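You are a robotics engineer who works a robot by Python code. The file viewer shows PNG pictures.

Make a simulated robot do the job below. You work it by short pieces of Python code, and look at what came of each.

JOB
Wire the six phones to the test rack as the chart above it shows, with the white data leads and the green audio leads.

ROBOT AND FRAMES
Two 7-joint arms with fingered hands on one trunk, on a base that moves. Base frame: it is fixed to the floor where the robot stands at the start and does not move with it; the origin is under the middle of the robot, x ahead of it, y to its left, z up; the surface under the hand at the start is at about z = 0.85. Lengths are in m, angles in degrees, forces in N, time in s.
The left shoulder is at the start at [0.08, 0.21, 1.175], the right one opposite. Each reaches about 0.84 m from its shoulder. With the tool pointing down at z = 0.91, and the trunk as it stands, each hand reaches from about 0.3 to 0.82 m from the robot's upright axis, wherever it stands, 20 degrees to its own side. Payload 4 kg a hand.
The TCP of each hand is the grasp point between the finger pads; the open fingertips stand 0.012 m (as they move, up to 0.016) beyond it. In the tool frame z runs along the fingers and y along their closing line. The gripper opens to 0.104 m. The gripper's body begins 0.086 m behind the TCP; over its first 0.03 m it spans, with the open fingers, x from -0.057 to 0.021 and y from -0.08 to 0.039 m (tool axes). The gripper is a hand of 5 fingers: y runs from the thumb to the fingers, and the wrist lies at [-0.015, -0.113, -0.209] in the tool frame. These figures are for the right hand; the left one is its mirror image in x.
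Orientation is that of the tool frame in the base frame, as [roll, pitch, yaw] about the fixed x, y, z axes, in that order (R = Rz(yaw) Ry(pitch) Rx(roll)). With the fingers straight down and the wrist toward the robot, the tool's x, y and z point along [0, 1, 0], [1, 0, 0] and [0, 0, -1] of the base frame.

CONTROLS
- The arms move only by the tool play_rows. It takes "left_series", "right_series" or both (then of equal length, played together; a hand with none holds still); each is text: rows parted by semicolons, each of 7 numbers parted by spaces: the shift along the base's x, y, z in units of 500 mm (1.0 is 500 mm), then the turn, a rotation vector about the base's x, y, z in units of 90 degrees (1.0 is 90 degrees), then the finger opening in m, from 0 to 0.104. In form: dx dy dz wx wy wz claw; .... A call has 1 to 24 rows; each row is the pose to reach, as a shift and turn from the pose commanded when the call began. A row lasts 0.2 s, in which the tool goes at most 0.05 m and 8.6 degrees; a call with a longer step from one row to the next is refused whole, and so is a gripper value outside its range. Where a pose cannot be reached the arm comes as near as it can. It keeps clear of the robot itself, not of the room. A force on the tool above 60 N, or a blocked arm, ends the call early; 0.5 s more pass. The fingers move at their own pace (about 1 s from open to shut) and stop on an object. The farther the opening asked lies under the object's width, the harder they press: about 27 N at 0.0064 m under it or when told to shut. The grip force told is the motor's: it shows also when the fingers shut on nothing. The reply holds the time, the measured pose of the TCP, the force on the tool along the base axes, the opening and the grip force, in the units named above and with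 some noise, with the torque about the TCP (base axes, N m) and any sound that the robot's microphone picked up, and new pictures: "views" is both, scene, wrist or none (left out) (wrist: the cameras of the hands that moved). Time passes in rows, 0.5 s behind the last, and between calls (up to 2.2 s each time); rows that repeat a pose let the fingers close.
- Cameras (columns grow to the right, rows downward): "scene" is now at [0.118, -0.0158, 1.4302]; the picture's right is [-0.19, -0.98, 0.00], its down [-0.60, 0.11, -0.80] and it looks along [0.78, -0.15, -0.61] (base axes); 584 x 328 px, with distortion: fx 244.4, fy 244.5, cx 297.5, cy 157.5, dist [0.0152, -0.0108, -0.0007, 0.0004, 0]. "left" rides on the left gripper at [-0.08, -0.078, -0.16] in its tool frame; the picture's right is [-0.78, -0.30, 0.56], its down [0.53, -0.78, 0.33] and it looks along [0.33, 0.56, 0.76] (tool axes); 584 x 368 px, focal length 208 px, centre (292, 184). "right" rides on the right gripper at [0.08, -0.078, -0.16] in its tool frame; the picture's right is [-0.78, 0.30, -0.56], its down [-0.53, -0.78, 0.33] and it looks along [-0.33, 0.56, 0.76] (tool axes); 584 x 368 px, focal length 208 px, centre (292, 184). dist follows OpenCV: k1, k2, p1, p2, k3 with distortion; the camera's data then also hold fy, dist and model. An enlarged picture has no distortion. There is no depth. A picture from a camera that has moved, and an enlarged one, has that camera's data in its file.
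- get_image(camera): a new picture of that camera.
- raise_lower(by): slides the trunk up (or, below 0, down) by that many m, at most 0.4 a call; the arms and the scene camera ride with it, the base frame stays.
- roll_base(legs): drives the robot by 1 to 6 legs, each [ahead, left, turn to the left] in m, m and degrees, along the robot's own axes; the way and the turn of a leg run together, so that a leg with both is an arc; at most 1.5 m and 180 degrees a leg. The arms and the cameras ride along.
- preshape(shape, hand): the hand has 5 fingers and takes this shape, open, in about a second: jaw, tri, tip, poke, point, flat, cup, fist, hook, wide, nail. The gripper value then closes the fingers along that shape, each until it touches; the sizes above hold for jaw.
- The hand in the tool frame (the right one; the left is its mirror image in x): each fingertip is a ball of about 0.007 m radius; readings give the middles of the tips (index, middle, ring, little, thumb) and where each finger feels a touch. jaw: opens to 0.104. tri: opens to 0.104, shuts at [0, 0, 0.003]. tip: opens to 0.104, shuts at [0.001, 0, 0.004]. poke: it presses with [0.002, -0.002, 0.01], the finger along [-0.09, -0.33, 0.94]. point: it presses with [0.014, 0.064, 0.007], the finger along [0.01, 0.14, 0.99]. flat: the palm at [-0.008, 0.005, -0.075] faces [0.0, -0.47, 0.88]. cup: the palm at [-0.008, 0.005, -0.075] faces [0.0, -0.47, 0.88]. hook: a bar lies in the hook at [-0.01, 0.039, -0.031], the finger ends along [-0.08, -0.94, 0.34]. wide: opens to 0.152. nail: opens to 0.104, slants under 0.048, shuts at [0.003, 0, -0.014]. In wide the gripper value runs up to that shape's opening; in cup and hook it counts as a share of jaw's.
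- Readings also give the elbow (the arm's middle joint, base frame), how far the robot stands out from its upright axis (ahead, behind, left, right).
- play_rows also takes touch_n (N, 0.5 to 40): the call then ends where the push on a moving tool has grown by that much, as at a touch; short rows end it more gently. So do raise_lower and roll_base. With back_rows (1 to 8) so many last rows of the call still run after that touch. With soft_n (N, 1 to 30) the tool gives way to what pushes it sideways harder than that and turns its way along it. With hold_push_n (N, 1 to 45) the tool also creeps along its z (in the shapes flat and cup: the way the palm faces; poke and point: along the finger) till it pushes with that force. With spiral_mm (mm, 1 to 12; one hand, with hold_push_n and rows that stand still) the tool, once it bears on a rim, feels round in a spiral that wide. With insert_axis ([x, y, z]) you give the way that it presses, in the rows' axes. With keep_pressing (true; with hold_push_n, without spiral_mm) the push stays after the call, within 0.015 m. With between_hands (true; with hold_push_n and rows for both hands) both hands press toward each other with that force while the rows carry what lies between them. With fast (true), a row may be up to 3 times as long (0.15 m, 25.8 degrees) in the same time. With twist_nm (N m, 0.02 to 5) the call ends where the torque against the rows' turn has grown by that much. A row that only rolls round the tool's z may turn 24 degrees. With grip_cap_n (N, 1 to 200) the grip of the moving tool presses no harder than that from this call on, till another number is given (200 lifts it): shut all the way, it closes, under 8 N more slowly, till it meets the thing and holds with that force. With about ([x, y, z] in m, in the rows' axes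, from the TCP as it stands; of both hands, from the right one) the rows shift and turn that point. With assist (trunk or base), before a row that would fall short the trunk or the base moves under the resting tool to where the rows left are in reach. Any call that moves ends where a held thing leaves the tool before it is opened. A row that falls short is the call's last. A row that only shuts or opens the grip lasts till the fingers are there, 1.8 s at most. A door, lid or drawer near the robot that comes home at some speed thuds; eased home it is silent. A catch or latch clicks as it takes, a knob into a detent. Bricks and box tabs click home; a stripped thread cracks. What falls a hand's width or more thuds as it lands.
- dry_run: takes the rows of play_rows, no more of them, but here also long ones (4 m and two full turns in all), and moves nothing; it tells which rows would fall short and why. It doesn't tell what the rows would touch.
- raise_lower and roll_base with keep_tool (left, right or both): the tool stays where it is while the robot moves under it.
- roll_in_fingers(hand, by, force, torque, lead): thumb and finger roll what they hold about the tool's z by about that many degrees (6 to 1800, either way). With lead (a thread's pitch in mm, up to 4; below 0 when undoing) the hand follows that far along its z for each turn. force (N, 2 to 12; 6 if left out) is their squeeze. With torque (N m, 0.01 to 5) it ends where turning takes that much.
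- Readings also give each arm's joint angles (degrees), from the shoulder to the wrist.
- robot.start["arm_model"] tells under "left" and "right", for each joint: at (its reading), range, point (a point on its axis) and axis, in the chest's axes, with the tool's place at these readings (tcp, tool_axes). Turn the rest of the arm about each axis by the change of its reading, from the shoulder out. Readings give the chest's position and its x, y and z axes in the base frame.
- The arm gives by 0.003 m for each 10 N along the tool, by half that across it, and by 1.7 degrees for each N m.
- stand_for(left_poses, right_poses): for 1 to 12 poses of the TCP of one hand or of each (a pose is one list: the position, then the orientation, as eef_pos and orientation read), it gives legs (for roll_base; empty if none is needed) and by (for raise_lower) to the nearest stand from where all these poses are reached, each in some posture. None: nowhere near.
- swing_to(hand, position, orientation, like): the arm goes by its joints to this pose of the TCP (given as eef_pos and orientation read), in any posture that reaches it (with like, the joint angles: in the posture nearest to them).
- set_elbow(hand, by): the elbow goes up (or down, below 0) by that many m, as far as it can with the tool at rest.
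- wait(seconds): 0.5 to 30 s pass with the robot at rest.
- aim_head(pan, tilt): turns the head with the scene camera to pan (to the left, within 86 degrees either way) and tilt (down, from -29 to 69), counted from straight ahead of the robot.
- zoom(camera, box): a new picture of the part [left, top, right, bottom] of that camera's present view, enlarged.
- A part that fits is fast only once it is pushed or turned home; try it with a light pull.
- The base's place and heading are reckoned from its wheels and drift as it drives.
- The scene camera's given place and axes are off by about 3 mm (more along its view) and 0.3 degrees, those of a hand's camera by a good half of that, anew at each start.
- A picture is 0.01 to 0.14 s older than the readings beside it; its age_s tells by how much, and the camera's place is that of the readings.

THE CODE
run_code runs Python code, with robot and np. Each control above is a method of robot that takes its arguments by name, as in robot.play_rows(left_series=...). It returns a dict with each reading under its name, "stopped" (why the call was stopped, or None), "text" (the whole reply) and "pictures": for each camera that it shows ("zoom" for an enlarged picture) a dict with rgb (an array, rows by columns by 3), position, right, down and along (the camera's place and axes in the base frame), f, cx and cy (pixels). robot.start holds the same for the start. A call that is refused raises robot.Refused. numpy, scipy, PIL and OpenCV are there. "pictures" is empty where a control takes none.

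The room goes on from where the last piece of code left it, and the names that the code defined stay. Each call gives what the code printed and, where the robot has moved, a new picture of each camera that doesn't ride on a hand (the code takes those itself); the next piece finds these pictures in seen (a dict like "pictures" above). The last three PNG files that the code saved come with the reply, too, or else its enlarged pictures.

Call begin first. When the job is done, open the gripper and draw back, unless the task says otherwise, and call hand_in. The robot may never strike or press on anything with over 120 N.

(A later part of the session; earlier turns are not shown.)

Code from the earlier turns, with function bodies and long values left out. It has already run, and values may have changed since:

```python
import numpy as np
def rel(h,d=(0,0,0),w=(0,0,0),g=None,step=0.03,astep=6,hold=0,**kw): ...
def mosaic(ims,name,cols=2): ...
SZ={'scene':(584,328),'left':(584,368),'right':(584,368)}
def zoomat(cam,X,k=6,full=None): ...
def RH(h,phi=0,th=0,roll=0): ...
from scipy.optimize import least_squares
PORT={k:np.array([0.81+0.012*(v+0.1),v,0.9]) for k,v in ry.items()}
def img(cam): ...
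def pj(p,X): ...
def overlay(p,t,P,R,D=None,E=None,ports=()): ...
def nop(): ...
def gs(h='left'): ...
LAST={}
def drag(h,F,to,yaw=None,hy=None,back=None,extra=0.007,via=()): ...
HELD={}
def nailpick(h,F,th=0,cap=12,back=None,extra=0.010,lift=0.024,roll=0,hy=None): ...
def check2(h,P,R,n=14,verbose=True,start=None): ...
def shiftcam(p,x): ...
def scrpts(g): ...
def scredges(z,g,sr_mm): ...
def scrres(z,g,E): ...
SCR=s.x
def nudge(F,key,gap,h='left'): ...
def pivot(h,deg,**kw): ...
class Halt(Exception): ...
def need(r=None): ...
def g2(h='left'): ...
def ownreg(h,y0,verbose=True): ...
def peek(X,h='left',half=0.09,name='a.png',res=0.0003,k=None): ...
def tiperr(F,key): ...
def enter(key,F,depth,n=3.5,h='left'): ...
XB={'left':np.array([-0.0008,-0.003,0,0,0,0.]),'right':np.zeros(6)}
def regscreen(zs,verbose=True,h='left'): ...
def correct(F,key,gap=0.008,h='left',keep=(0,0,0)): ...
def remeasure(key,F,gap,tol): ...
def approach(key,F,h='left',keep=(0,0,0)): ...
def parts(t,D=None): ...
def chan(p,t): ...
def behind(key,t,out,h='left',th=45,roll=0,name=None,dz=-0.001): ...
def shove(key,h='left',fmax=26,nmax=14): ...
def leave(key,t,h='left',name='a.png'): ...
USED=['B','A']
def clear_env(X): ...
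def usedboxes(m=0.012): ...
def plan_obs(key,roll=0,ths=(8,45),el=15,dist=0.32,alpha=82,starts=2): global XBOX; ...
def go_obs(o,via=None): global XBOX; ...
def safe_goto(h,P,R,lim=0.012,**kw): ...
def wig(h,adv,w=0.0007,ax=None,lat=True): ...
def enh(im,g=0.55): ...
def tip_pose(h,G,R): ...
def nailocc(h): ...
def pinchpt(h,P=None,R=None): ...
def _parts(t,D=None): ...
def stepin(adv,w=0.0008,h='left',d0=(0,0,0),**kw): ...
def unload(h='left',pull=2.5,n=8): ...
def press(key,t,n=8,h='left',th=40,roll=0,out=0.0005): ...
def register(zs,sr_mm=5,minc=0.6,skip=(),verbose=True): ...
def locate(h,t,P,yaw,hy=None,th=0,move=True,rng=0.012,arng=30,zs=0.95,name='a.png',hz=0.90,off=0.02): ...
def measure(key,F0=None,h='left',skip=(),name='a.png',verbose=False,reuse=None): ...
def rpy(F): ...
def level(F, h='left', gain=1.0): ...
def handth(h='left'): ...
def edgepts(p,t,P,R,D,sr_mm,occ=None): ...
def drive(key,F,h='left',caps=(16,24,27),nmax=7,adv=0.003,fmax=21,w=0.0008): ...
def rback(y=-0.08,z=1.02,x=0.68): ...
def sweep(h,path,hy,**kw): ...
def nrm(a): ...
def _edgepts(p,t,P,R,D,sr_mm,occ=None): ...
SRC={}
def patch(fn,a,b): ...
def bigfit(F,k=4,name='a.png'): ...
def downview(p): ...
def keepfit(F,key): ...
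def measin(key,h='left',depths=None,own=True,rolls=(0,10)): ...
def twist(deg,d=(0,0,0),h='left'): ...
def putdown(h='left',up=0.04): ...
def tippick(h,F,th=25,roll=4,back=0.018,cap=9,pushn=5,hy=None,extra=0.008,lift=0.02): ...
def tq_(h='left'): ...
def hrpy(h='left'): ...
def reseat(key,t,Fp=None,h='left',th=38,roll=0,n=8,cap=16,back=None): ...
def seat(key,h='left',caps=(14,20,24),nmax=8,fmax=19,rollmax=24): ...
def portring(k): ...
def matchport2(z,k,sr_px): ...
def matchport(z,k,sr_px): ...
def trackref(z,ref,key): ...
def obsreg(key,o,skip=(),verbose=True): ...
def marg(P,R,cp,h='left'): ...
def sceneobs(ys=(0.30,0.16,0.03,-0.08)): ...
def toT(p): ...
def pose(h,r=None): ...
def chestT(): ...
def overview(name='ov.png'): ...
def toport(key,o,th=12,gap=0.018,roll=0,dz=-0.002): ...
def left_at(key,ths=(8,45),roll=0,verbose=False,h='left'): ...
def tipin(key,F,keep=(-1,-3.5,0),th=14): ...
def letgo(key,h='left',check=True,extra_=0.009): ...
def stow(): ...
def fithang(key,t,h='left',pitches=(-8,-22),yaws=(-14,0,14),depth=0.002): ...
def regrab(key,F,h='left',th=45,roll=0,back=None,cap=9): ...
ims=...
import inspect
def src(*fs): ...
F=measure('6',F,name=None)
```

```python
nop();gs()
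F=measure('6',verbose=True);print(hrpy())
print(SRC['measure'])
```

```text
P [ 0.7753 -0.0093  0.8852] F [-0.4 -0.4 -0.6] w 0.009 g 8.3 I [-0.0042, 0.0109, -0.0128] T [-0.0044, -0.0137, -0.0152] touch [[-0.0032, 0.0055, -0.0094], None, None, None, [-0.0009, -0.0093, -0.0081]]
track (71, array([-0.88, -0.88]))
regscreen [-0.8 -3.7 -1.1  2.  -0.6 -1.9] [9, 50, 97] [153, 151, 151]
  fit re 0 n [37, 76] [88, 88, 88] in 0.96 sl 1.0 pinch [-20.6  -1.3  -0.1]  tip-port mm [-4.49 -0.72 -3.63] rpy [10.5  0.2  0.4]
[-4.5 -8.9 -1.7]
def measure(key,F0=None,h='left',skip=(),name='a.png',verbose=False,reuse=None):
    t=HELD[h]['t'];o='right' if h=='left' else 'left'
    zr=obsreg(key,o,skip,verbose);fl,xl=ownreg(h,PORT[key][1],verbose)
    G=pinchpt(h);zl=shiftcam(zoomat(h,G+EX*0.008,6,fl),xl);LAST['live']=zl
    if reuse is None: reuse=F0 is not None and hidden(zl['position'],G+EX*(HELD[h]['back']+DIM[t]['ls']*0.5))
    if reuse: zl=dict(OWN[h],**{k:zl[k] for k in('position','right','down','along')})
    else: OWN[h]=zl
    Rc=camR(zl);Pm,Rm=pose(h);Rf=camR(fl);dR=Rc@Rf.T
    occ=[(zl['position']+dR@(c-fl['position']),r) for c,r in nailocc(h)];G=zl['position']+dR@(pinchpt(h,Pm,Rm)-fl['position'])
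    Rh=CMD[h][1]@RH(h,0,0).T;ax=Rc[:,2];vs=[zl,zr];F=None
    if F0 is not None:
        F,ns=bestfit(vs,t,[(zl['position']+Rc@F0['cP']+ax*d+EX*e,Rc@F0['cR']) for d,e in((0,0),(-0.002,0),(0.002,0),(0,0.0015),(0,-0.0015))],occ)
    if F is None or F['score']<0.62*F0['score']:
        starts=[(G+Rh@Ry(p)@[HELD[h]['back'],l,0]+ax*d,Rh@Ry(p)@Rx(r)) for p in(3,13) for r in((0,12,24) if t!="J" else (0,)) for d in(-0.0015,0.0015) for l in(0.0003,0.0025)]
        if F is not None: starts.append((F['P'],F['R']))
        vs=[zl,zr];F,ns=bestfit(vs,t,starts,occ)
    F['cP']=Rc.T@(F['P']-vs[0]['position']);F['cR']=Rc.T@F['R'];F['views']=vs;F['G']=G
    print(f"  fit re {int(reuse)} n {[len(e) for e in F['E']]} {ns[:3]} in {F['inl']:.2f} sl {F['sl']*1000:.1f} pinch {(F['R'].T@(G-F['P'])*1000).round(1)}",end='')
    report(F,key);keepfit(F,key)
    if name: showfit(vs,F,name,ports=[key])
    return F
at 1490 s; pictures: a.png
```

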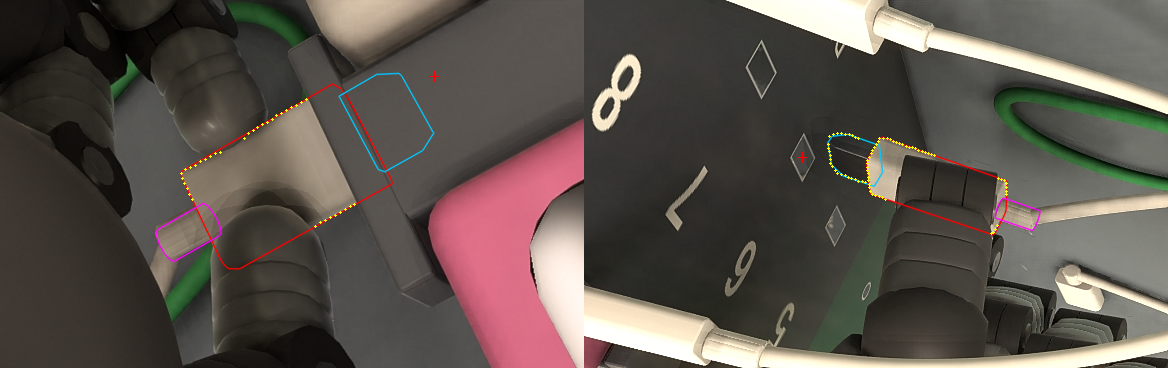

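```python
nop()
rel('left',(-0.013,0,0.003),step=0.005);pivot('left',4);nop();gs();print(hrpy())
F=measure('6',verbose=True)
mosaic(LAST['fit'],'b.png')
```

```text
P [ 0.7634 -0.01    0.8885] F [-0.2 -0.2 -0.9] w 0.0087 g 7.9 I [-0.0042, 0.0109, -0.0128] T [-0.0044, -0.0137, -0.0152] touch [[-0.0028, 0.0057, -0.0098], None, None, None, [-0.0005, -0.0084, -0.0084]]
[ -4.4 -12.9  -1.7]
track (64, array([-1.66, -1.84]))
regscreen [-1.7 -3.6 -1.2  2.1  0.3 -1.3] [9, 52, 91] [148, 146, 145]
  fit re 0 n [57, 73] [113, 113, 112] in 0.95 sl 1.0 pinch [-20.3  -1.2   0.3]  tip-port mm [-18.5   -1.96   1.63] rpy [11.6 -4.5 -0.6]
at 1491 s; pictures: scene, a.png, b.png
```

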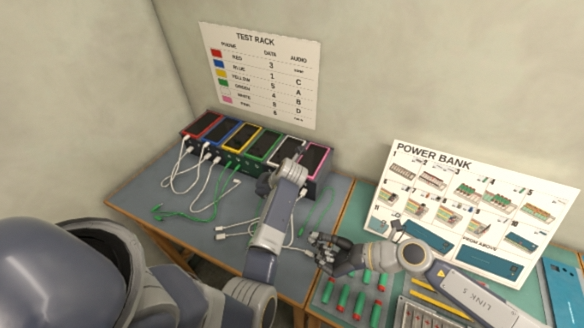

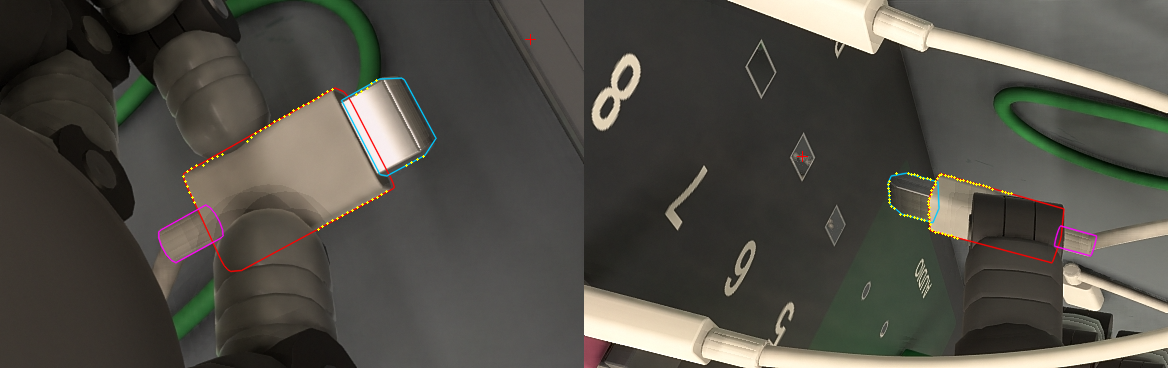

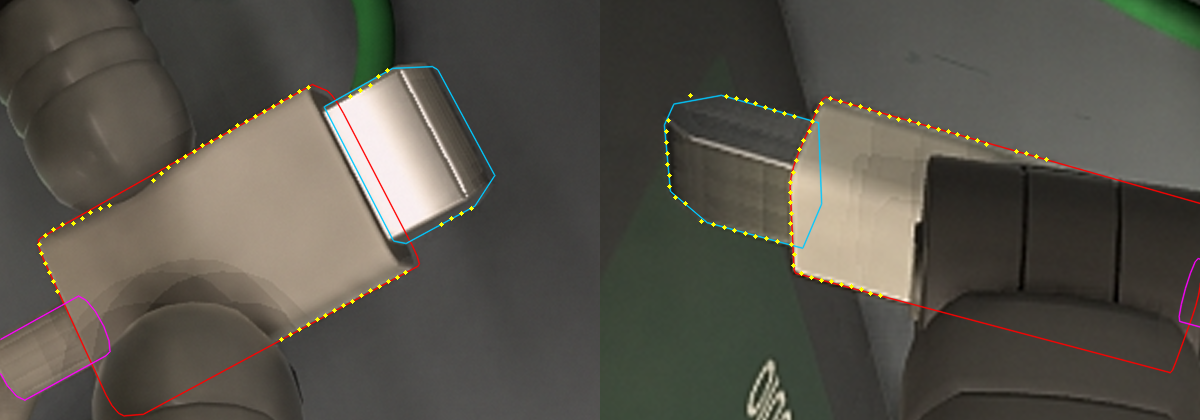

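```python
nop()
F=tipin('6',F)
```

```text
fit re 0 n [52, 85] [104, 104, 103] in 0.89 sl 0.9 pinch [-20.3  -0.2  -0.4]  tip-port mm [-10.82   2.55  -2.13] rpy [ 0.  -2.6  1.2]
  fit re 1 n [55, 89] [110, 110, 109] in 0.90 sl 1.8 pinch [-19.5  -0.7   0. ]  tip-port mm [-6.13  0.31 -0.18] rpy [-1.6 -2.2  0.5]
regscreen [-0.  -6.  -1.4 17.9 -1.  -2.6] [10, 38, 58] [103, 97, 95]
  fit re 1 n [53, 89] [110, 109, 108] in 0.89 sl 1.7 pinch [-18.8  -1.    0.4]  tip-port mm [-2.58 -0.85  0.15] rpy [-1.4 -2.   0.2]
  fit re 1 n [58, 87] [110, 110, 109] in 0.90 sl 1.8 pinch [-18.1  -1.4  -0.7]  tip-port mm [-2.24  0.46 -0.72] rpy [-1.1 -1.7  1.1]
 P [ 0.7798 -0.0119  0.8872] F [0.5 0.3 0.6] w 0.0087 g 8.4 I [-0.0042, 0.0109, -0.0128] T [-0.0027, -0.0148, -0.0151] touch [[-0.0034, 0.0065, -0.0102], None, None, None, [-0.0014, -0.009, -0.0084]]
[-18.3 -12.7  -0.2]
push stopped in row 6 (left hand): the force on the tool changed  [] P [ 0.7829 -0.0122  0.8884] F [-1.1  0.6 -0.4] w 0.0087 g 8.1 I [-0.0042, 0.0109, -0.0128] T [-0.0027, -0.0148, -0.0151] touch [[-0.0024, 0.0059, -0.0123], None, None, None, [-0.0021, -0.0086, -0.0082]]
 P [ 0.7829 -0.0122  0.8884] F [-1.1  0.6 -0.4] T [-0.02 -0.01  0.02] w 0.0087 g 8.1 tI [-0.0024, 0.0059, -0.0123] tT [-0.0021, -0.0086, -0.0082] 
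  in n [46, 65] [90, 88, 88] sl 1.6 pinch [-19.4  -0.4   0.4]  tip-port mm [ 0.29 -2.23  1.21] rpy [-1.1 -2.  -3.6]
at 1498 s; pictures: scene, a.png
```

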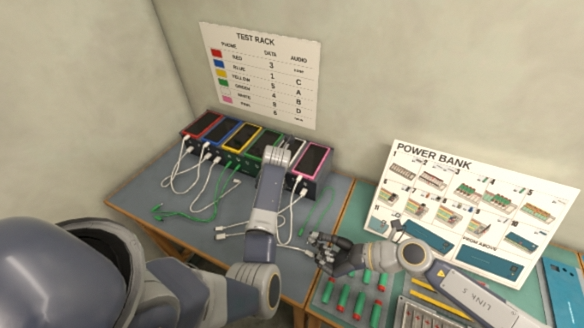

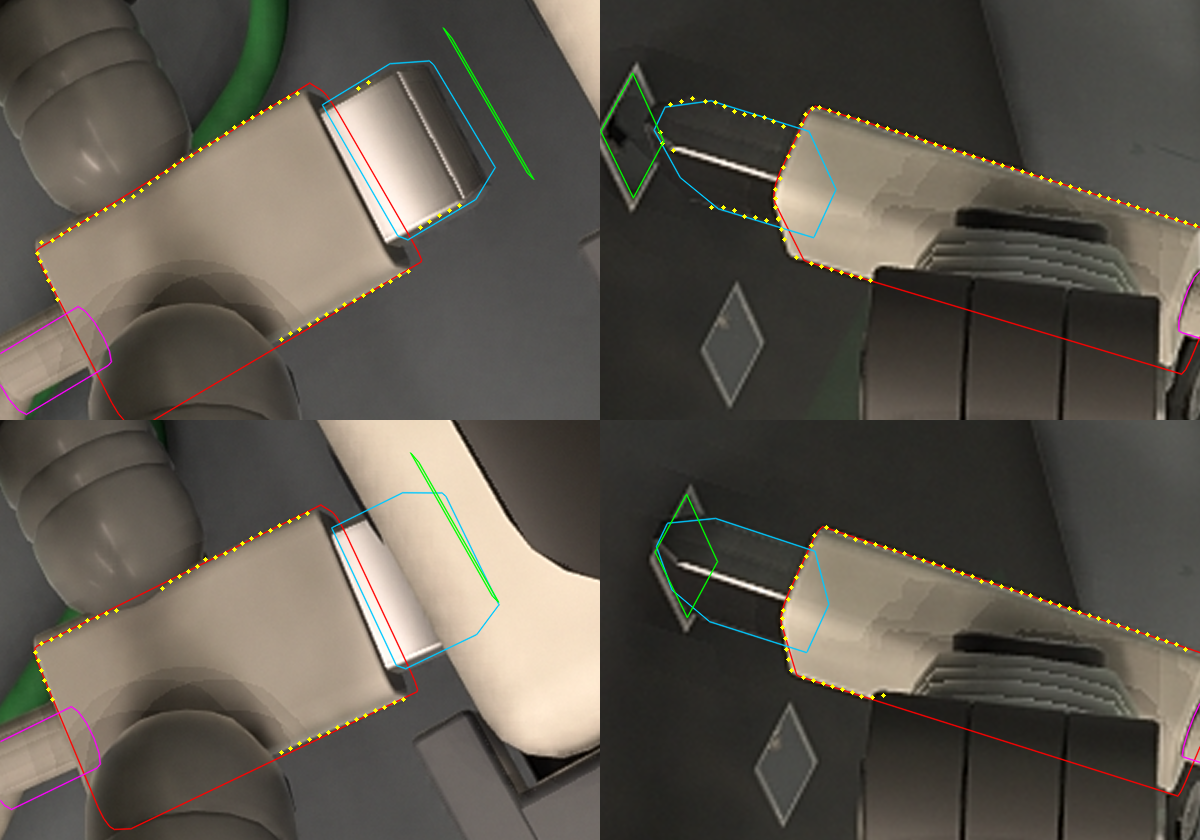

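```python
nop()
rel('left',(-0.006,0,0),step=0.003,hold=1);gs()
F=measure('6',verbose=True,reuse=False)
mosaic(LAST['fit'],'b.png')
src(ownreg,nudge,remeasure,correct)
```

```text
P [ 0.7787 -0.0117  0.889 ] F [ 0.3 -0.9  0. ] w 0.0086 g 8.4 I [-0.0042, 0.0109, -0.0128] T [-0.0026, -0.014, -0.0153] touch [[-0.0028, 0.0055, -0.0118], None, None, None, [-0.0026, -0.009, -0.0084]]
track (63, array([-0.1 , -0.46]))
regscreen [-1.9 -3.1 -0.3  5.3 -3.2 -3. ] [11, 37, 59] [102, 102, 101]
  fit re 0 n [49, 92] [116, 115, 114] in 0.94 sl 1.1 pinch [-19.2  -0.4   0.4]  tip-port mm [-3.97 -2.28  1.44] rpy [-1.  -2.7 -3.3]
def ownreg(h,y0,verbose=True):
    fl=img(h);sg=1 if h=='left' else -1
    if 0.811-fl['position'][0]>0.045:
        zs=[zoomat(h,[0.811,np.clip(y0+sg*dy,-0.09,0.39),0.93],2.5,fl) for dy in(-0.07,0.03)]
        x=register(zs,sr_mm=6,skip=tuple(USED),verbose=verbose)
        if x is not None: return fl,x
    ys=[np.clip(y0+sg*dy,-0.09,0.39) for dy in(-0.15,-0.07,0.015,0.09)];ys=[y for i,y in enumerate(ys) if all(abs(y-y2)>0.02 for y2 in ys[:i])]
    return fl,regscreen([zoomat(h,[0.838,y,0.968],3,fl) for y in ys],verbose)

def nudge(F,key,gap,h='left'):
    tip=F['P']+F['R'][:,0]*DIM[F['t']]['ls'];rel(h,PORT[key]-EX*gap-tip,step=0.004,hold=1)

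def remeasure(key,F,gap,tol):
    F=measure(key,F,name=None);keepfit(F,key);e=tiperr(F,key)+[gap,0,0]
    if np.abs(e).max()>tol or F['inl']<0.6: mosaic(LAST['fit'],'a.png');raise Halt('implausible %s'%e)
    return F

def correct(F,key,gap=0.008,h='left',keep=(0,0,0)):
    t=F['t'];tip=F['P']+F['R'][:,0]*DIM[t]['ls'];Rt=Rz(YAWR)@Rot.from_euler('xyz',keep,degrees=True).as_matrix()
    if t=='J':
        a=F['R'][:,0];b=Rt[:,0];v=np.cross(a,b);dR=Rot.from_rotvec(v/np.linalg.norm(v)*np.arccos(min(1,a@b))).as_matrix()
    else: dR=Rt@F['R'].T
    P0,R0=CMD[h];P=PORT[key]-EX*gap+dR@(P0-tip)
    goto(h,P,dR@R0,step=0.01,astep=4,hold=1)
at 1499 s; pictures: scene, a.png, b.png
```

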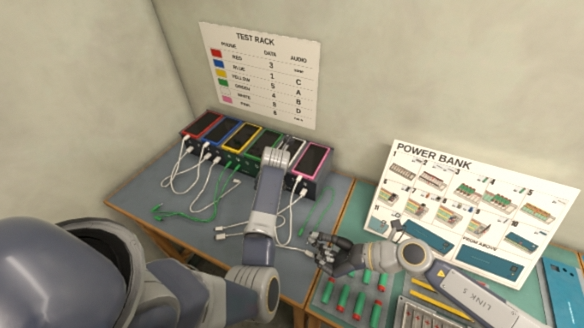

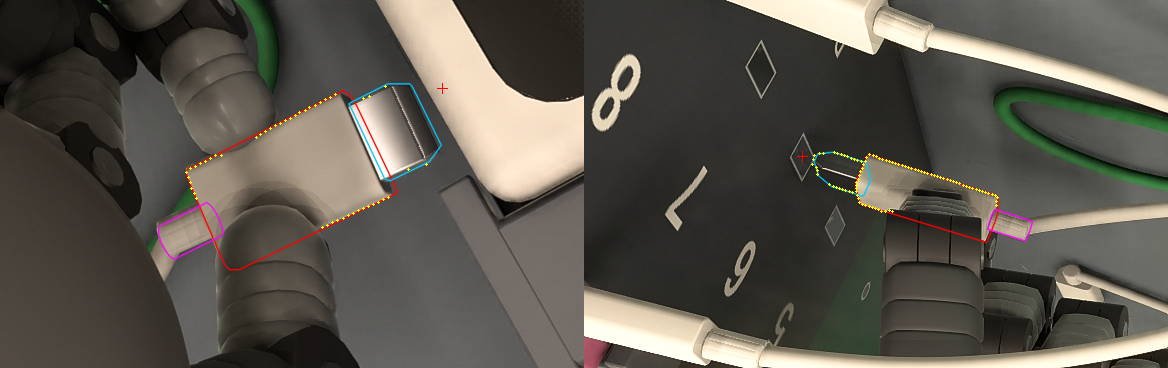

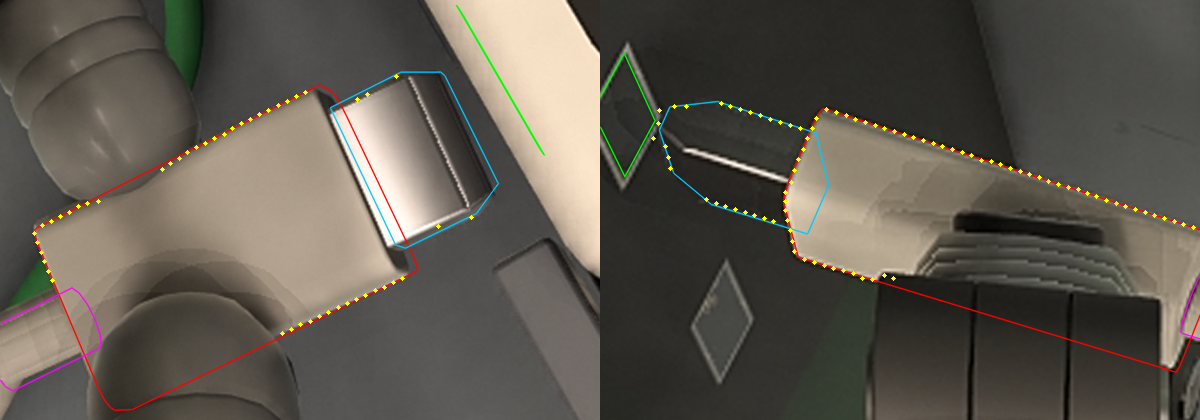

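```python
nop()
correct(F,'6',0.004,keep=(-1,-3,0));need()
F=measure('6',F,name=None,reuse=False,verbose=True)
nudge(F,'6',0.002);need()
F=measure('6',F,name=None,reuse=False,verbose=True);gs();print(hrpy())
mosaic(LAST['fit'],'a.png')
```

```text
track (53, array([-0.84, -0.55]))
regscreen [ 0.2 -5.5 -1.4 21.8 -2.2 -1.6] [9, 35, 57] [100, 100, 79]
  fit re 0 n [47, 84] [103, 103, 102] in 0.92 sl 0.8 pinch [-19.1  -1.4  -0.4]  tip-port mm [-2.68  2.3  -0.06] rpy [-0.9 -3.2  2.2]
track (50, array([-0.77, -0.36]))
regscreen [ 0.3 -6.5 -2.7 20.8 -1.1 -2.8] [10, 36, 56] [102, 101, 39]
  fit re 0 n [48, 78] [93, 93, 93] in 0.89 sl 0.9 pinch [-19.6  -2.9  -1.2]  tip-port mm [-2.22  0.12  0.05] rpy [-0.6 -3.1  2.5]
 P [ 0.7787 -0.0141  0.8878] F [-0.4 -0.1  0. ] w 0.0087 g 8.6 I [-0.0042, 0.0109, -0.0128] T [-0.0033, -0.0135, -0.0142] touch [[-0.0036, 0.0056, -0.0115], None, None, None, [-0.0014, -0.0087, -0.0071]]
[-18.3 -14.3   3. ]
at 1500 s; pictures: scene, a.png
```

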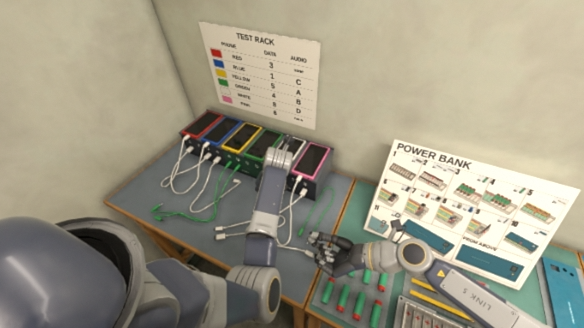

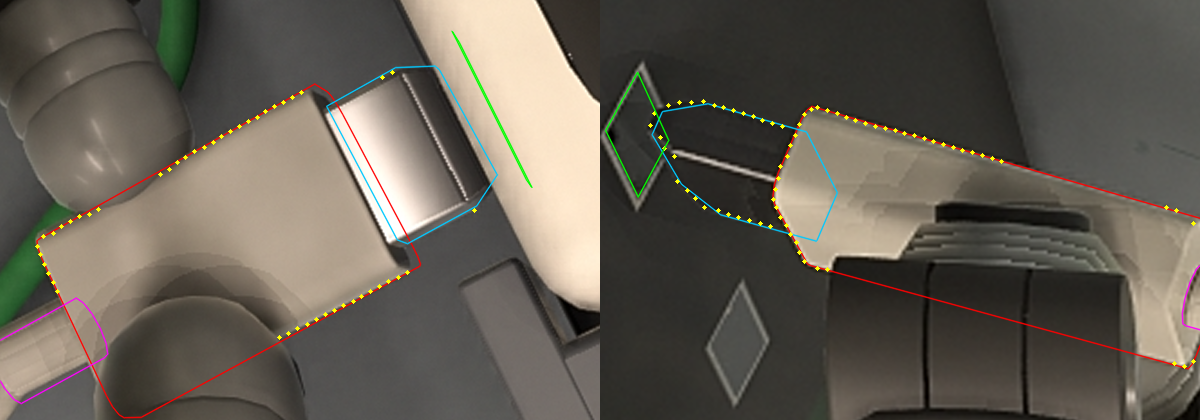

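```python
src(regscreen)
print([k for k in SRC])
fl=img('left');y0=PORT['6'][1]
ys=[np.clip(y0+dy,-0.09,0.39) for dy in(-0.15,-0.07,0.015,0.09)];ys=[y for i,y in enumerate(ys) if all(abs(y-y2)>0.02 for y2 in ys[:i])]
zs=[zoomat('left',[0.838,y,0.968],3,fl) for y in ys]
mosaic([fl['rgb']]+[z['rgb'] for z in zs],'a.png')
```

```text
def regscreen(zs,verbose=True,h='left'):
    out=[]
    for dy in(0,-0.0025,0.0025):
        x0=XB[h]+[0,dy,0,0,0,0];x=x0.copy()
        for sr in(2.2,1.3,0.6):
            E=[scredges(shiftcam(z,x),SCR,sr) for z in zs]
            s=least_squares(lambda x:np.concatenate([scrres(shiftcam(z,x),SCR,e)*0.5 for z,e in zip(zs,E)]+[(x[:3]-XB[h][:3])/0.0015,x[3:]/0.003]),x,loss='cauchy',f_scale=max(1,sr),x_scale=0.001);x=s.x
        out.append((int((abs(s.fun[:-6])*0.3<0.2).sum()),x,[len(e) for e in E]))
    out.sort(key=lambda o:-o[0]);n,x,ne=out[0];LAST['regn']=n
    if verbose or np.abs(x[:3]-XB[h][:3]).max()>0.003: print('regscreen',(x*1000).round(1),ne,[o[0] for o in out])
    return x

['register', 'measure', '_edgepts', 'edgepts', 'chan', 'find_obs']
at 1500 s; pictures: a.png
```

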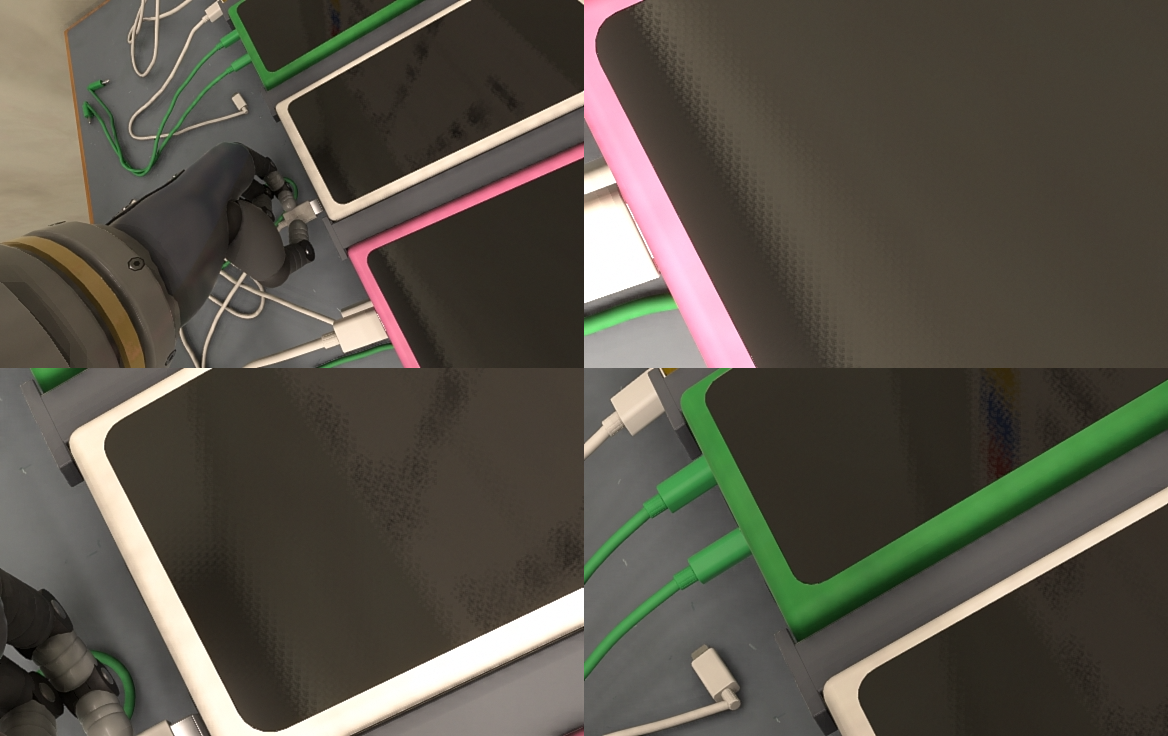

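```python
def scrtiles(h,fl,k=2.5,nmax=7):
    X,N=scrpts(SCR);U=pj(fl,X);W,H=SZ[h];d=(X-fl['position'])@fl['along']
    ok=(U[:,0]>10)&(U[:,0]<W-10)&(U[:,1]>10)&(U[:,1]<H-10)&(d>0.02)&(np.linalg.norm(X-fl['position'],axis=1)<0.3)
    U=U[ok];zs=[];w,hh=W/k/2-6,H/k/2-6
    while len(U)>8 and len(zs)<nmax:
        cnt=[((abs(U[:,0]-u[0])<w)&(abs(U[:,1]-u[1])<hh)).sum() for u in U];u=U[int(np.argmax(cnt))]
        zs.append(zoomat(h,u,k,fl));U=U[~((abs(U[:,0]-u[0])<w)&(abs(U[:,1]-u[1])<hh))]
    return zs
def regscreen2(zs,verbose=True,h='left',sig=0.003):
    out=[]
    for dy in(0,-0.002,0.002):
        x=XB[h]+[0,dy,0,0,0,0]
        for sr in(2.2,1.3,0.6):
            E=[scredges(shiftcam(z,x),SCR,sr) for z in zs];c=max(1,sr)
            def res(x):
                r=np.concatenate([scrres(shiftcam(z,x),SCR,e)*0.5 for z,e in zip(zs,E)])
                return np.r_[np.sign(r)*c*np.sqrt(np.log1p((r/c)**2)),(x[:3]-XB[h][:3])/0.0015,x[3:]/sig]
            s=least_squares(res,x,x_scale=0.001);x=s.x
        out.append((int((abs(s.fun[:-6])*0.3<0.2).sum()),x,[len(e) for e in E],np.sqrt(np.mean(s.fun[:-6]**2))*0.3))
    out.sort(key=lambda o:-o[0]);n,x,ne,rms=out[0];LAST['regn']=n
    if verbose or np.abs(x[:3]-XB[h][:3]).max()>0.003: print('regscreen',(x*1000).round(1),ne,[o[0] for o in out],round(rms,2))
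    return x
import time
for i in range(3):
    t0=time.time();fl=img('left');zs=scrtiles('left',fl);print(fl['position'].round(4),time.time()-t0)
    for sig in(0.003,0.001):
        x=regscreen2(zs,sig=sig);G=pinchpt('left');d=x[:3]+np.cross(x[3:],G-fl['position']);print('   at plug',(d*1000).round(1),time.time()-t0)
print(len(scrpts(SCR)[0]));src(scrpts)
```

```text
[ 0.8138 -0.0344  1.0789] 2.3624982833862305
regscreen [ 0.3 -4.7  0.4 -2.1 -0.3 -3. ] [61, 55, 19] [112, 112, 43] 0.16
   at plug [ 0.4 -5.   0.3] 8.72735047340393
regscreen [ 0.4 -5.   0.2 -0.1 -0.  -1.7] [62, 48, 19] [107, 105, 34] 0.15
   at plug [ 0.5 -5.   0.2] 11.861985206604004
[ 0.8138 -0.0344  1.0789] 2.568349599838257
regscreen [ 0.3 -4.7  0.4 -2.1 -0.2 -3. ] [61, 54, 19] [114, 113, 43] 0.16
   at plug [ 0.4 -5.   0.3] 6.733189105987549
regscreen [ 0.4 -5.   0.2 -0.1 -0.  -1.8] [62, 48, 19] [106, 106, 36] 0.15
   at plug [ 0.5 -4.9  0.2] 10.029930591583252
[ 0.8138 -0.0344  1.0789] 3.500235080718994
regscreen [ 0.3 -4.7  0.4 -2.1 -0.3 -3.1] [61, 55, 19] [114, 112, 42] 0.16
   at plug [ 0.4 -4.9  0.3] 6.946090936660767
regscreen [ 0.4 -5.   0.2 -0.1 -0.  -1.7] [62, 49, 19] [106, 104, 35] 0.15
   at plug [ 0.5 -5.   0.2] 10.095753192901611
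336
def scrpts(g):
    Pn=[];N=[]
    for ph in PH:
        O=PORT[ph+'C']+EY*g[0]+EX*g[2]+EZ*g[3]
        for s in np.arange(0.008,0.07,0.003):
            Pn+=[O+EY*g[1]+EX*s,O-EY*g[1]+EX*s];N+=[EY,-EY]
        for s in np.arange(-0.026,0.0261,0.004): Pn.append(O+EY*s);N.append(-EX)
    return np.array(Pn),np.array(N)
at 1500 s; pictures: 3830_zoom.png, 3831_zoom.png, 3832_zoom.png
```

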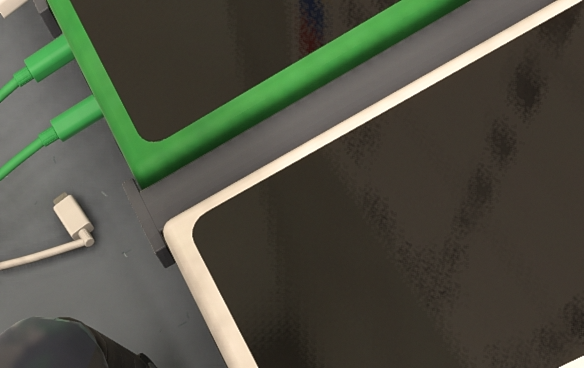

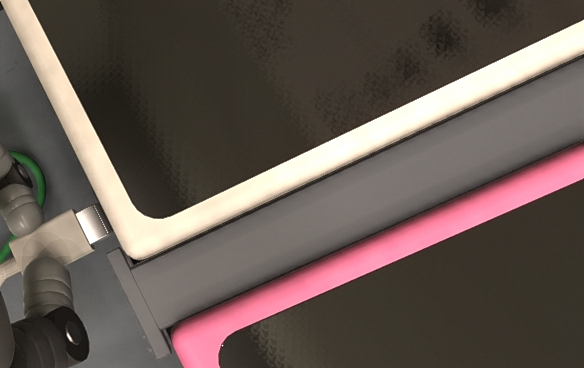

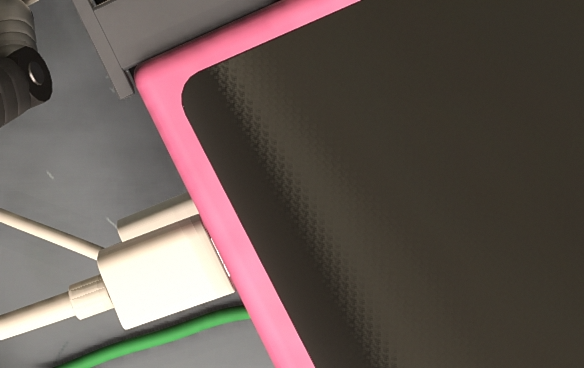

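```python
def ownreg(h,y0,verbose=True):
    fl=img(h);sg=1 if h=='left' else -1
    if 0.811-fl['position'][0]>0.045:
        zs=[zoomat(h,[0.811,np.clip(y0+sg*dy,-0.09,0.39),0.93],2.5,fl) for dy in(-0.07,0.03)]
        x=register(zs,sr_mm=6,skip=tuple(USED),verbose=verbose)
        if x is not None: return fl,x
    return fl,regscreen2(scrtiles(h,fl,nmax=4),verbose,h,sig=0.002)
nop()
F=measure('6',F,name=None,reuse=False,verbose=True);ims=list(LAST['fit'])
nop()
F=measure('6',F,name=None,reuse=False,verbose=True)
mosaic(ims+LAST['fit'],'a.png')
```

```text
track (50, array([-0.77, -0.36]))
regscreen [ 0.3 -5.   0.2 -0.2 -0.1 -2.7] [62, 48, 19] [114, 114, 42] 0.15
  fit re 0 n [47, 91] [112, 111, 111] in 0.92 sl 0.9 pinch [-19.   -3.2   0.6]  tip-port mm [-2.76 -1.95  0.78] rpy [-1.  -3.3  2.3]
track (50, array([-0.77, -0.36]))
regscreen [ 0.3 -4.9  0.2 -0.4 -0.1 -2.7] [62, 49, 19] [115, 114, 42] 0.15
  fit re 0 n [52, 91] [121, 112, 111] in 0.96 sl 0.7 pinch [-19.1  -3.6   0.7]  tip-port mm [-2.62 -2.26  0.83] rpy [-1.4 -3.7  1. ]
at 1500 s; pictures: a.png
```

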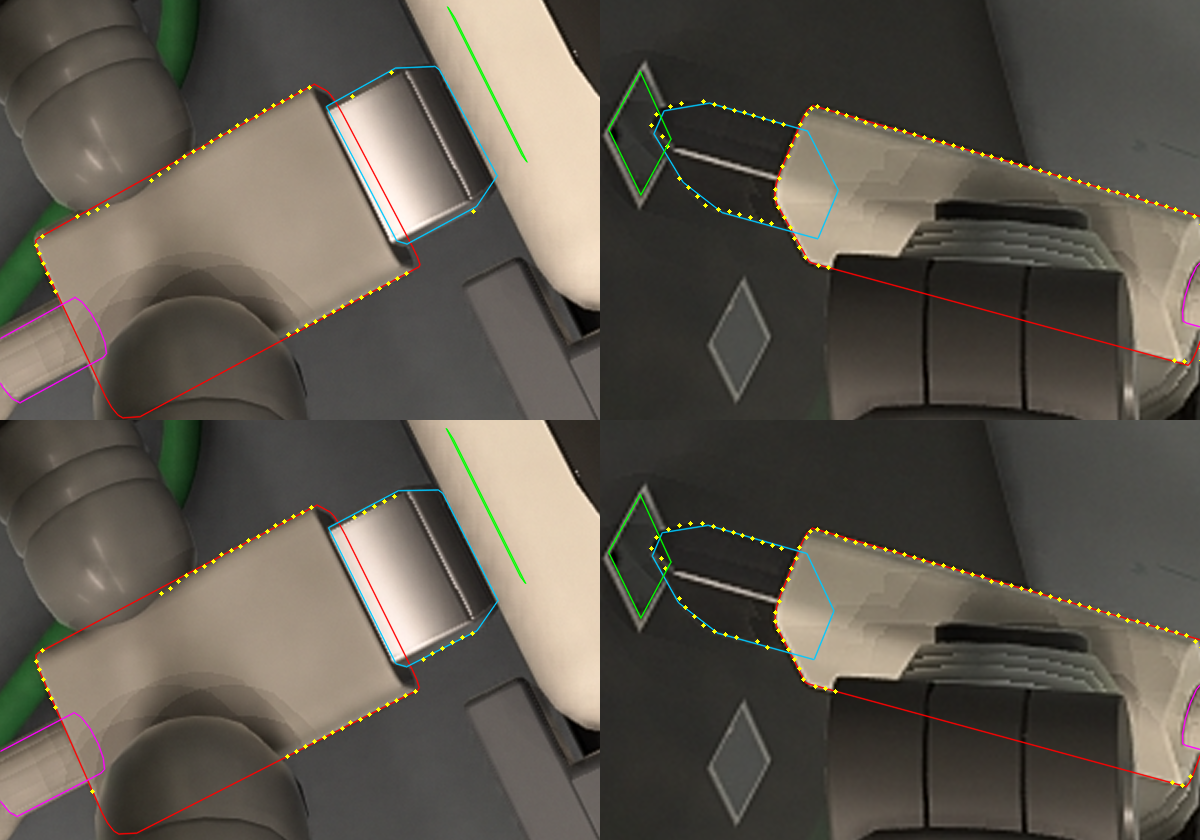

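```python
nop()
for i in range(3):
    nudge(F,'6',0.002);need()
    F=measure('6',F,name=None,reuse=False,verbose=True)
    if np.abs(tiperr(F,'6')[1:]).max()<0.0007: break
ims=list(LAST['fit'])
r=enter('6',F,0.006,n=3);g2()
F=measin('6',rolls=(-3,7),depths=(0.0015,0.003));mosaic(ims+LAST['fit'],'a.png')
```

```text
track (66, array([-0.87, -0.83]))
regscreen [-1.4 -5.8  0.1 -0.8  0.1 -2.7] [63, 49, 21] [113, 59, 40] 0.16
  fit re 0 n [46, 85] [106, 106, 106] in 0.92 sl 1.0 pinch [-20.9  -3.7   0.5]  tip-port mm [-2.18  0.62 -0.01] rpy [-0.7 -3.1  2.6]
push stopped in row 8 (left hand): the force on the tool changed  [] P [ 0.7853 -0.011   0.8868] F [-1.2  0.8  0.1] w 0.0086 g 7.8 I [-0.0042, 0.0109, -0.0128] T [-0.0033, -0.0134, -0.0153] touch [[-0.0024, 0.0054, -0.0108], None, None, None, [-0.0008, -0.0089, -0.0079]]
 P [ 0.7853 -0.011   0.8868] F [-1.2  0.8  0.1] T [-0.02 -0.04  0.03] w 0.0086 g 7.8 tI [-0.0024, 0.0054, -0.0108] tT [-0.0008, -0.0089, -0.0079] 
  in n [44, 68] [97, 97, 96] sl 1.1 pinch [-18.6  -1.3   0.7]  tip-port mm [ 1.94 -0.76  0.38] rpy [ 0.3 -3.4  1.5]
at 1503 s; pictures: scene, a.png
```

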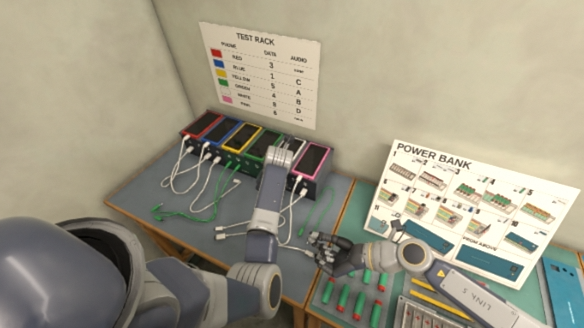

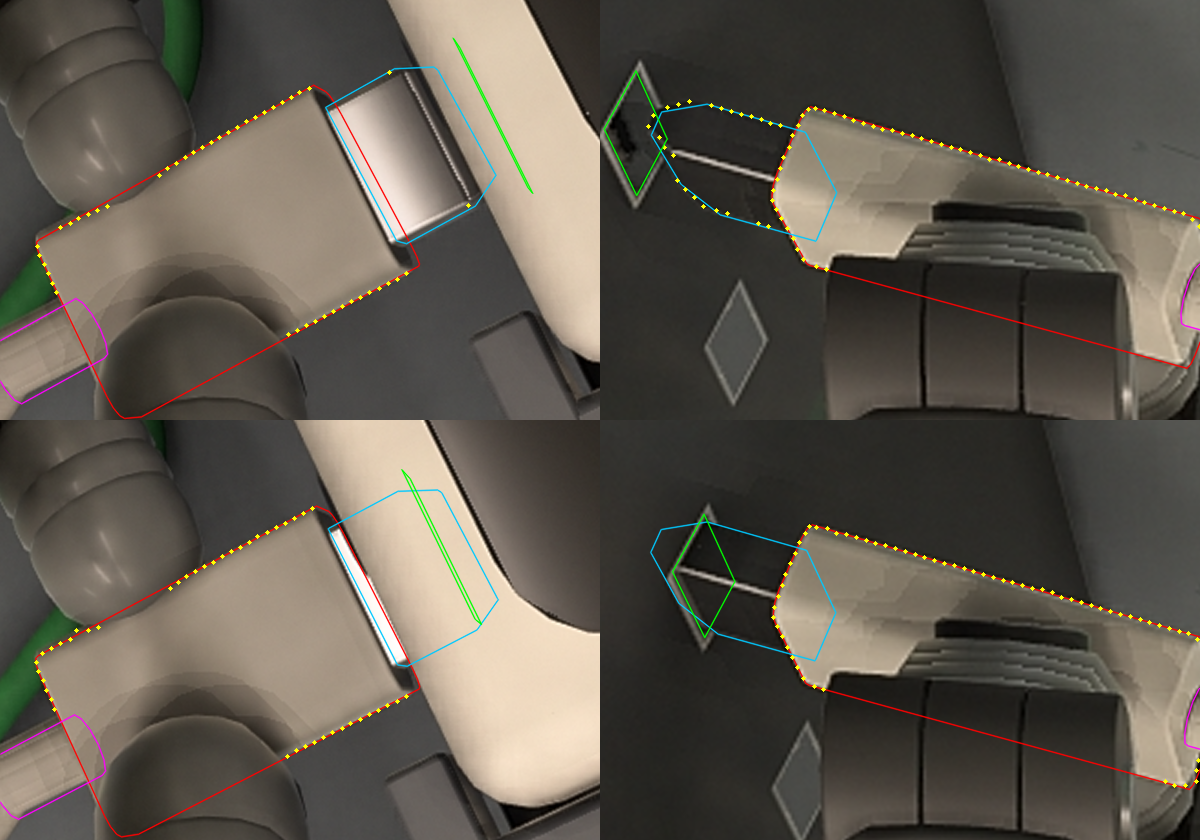

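```python
nop()
rel('left',(0.001,0,-np.radians(rpy(F)[1])*0.027*0.7))
seat('6',caps=(15,23,27),rollmax=28,fmax=20)
```

```text
F [-5.9  0.  -0.1] g 14.9 T [-0.0019, -0.0138, -0.014]  
  in n [39, 68] [89, 88, 88] sl 1.2 pinch [-19.3  -2.1   0.6]  tip-port mm [ 2.29 -0.66  0.4 ] rpy [ 2.8 -3.7  0.3]
  twist F [-5.   0.9 -0.9] 
  F [-7.8 -0.3 -0.2] g 23.0 T [-0.0017, -0.0137, -0.013]  
  in n [33, 63] [80, 79, 79] sl 1.3 pinch [-17.9  -1.3   0.1]  tip-port mm [ 3.52 -0.5   0.32] rpy [ 1.9 -1.5  1. ]
  F [-10.4  -0.   -0.4] g 26.9 T [-0.0017, -0.0137, -0.013]  
  in n [26, 56] [65, 61, 58] sl 1.4 pinch [-18.7  -1.1  -1. ]  tip-port mm [ 5.42 -0.89  0.53] rpy [ 1.9 -1.4  0.3]
   >> ['heard: snap']
  F [-8.3  0.3 -0.2] g 27.5 T [-0.0017, -0.0137, -0.013] snap 
  in n [21, 70] [74] sl 1.3 pinch [-19.2  -0.4   0.2]  tip-port mm [ 8.42 -1.39  0.83] rpy [ 2.5 -1.6  0. ]
 P [ 0.7921 -0.0118  0.888 ] F [-8.3  0.3 -0.2] w 0.0062 g 27.5 I [-0.0025, 0.0099, -0.0143] T [-0.0017, -0.0137, -0.013] touch [[-0.0035, 0.0062, -0.0101], None, None, None, [-0.0023, -0.0088, -0.0078]]
snap True [-21.  -13.8   3.7]
at 1511 s; pictures: scene, a.png
```

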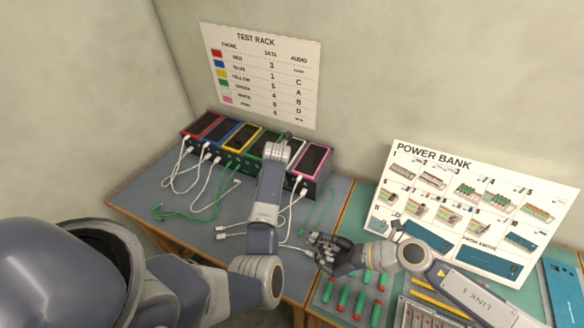

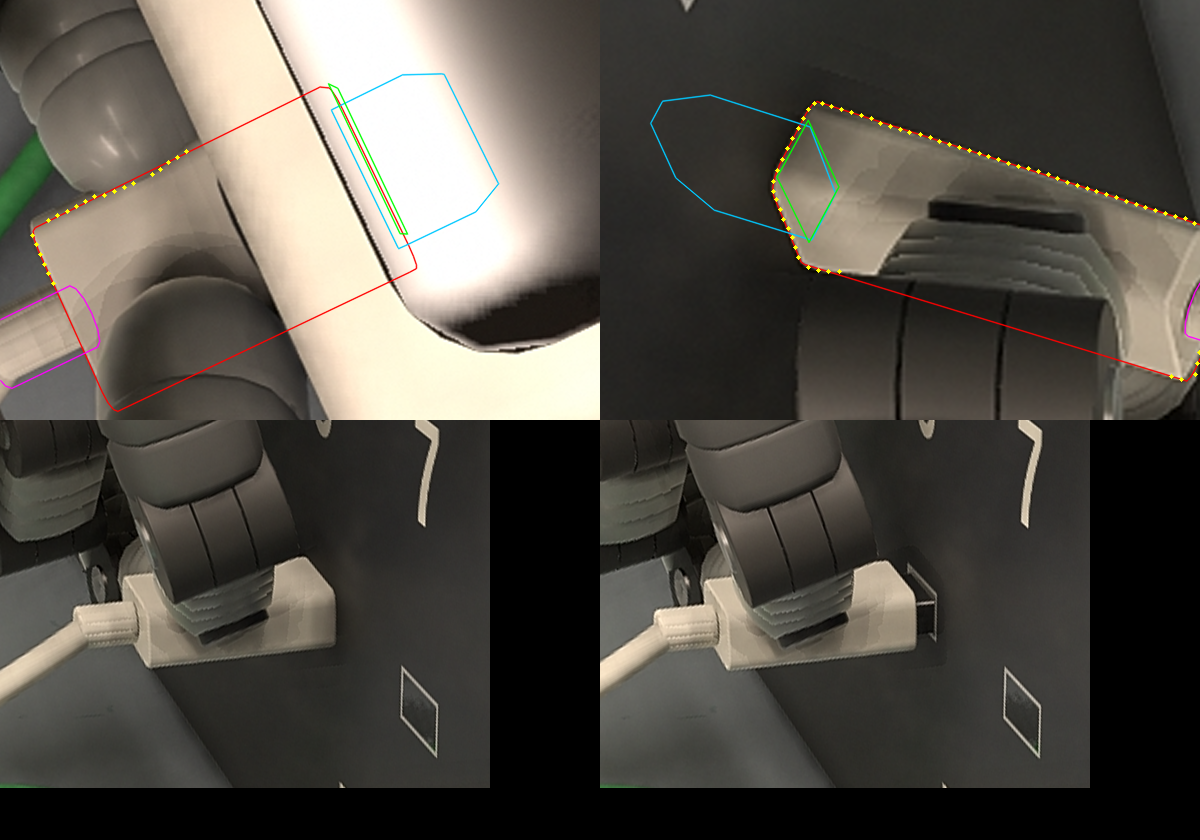

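```python
nop()
Fp=letgo('6')
stow();overview();print(USED)
```

```text
inport 6: face-port mm [-0.12 -0.17  0.18] rpy [ 2.4 -1.2 -0.1] n [95, 103] [180, 179, 179] off [-0.3 -2.1 -0.6]
['B', 'A', '1', '3', 'redC', '4', 'blueC', '8', 'pinkC', '6']
at 1521 s; pictures: scene, a.png, ov.png
```

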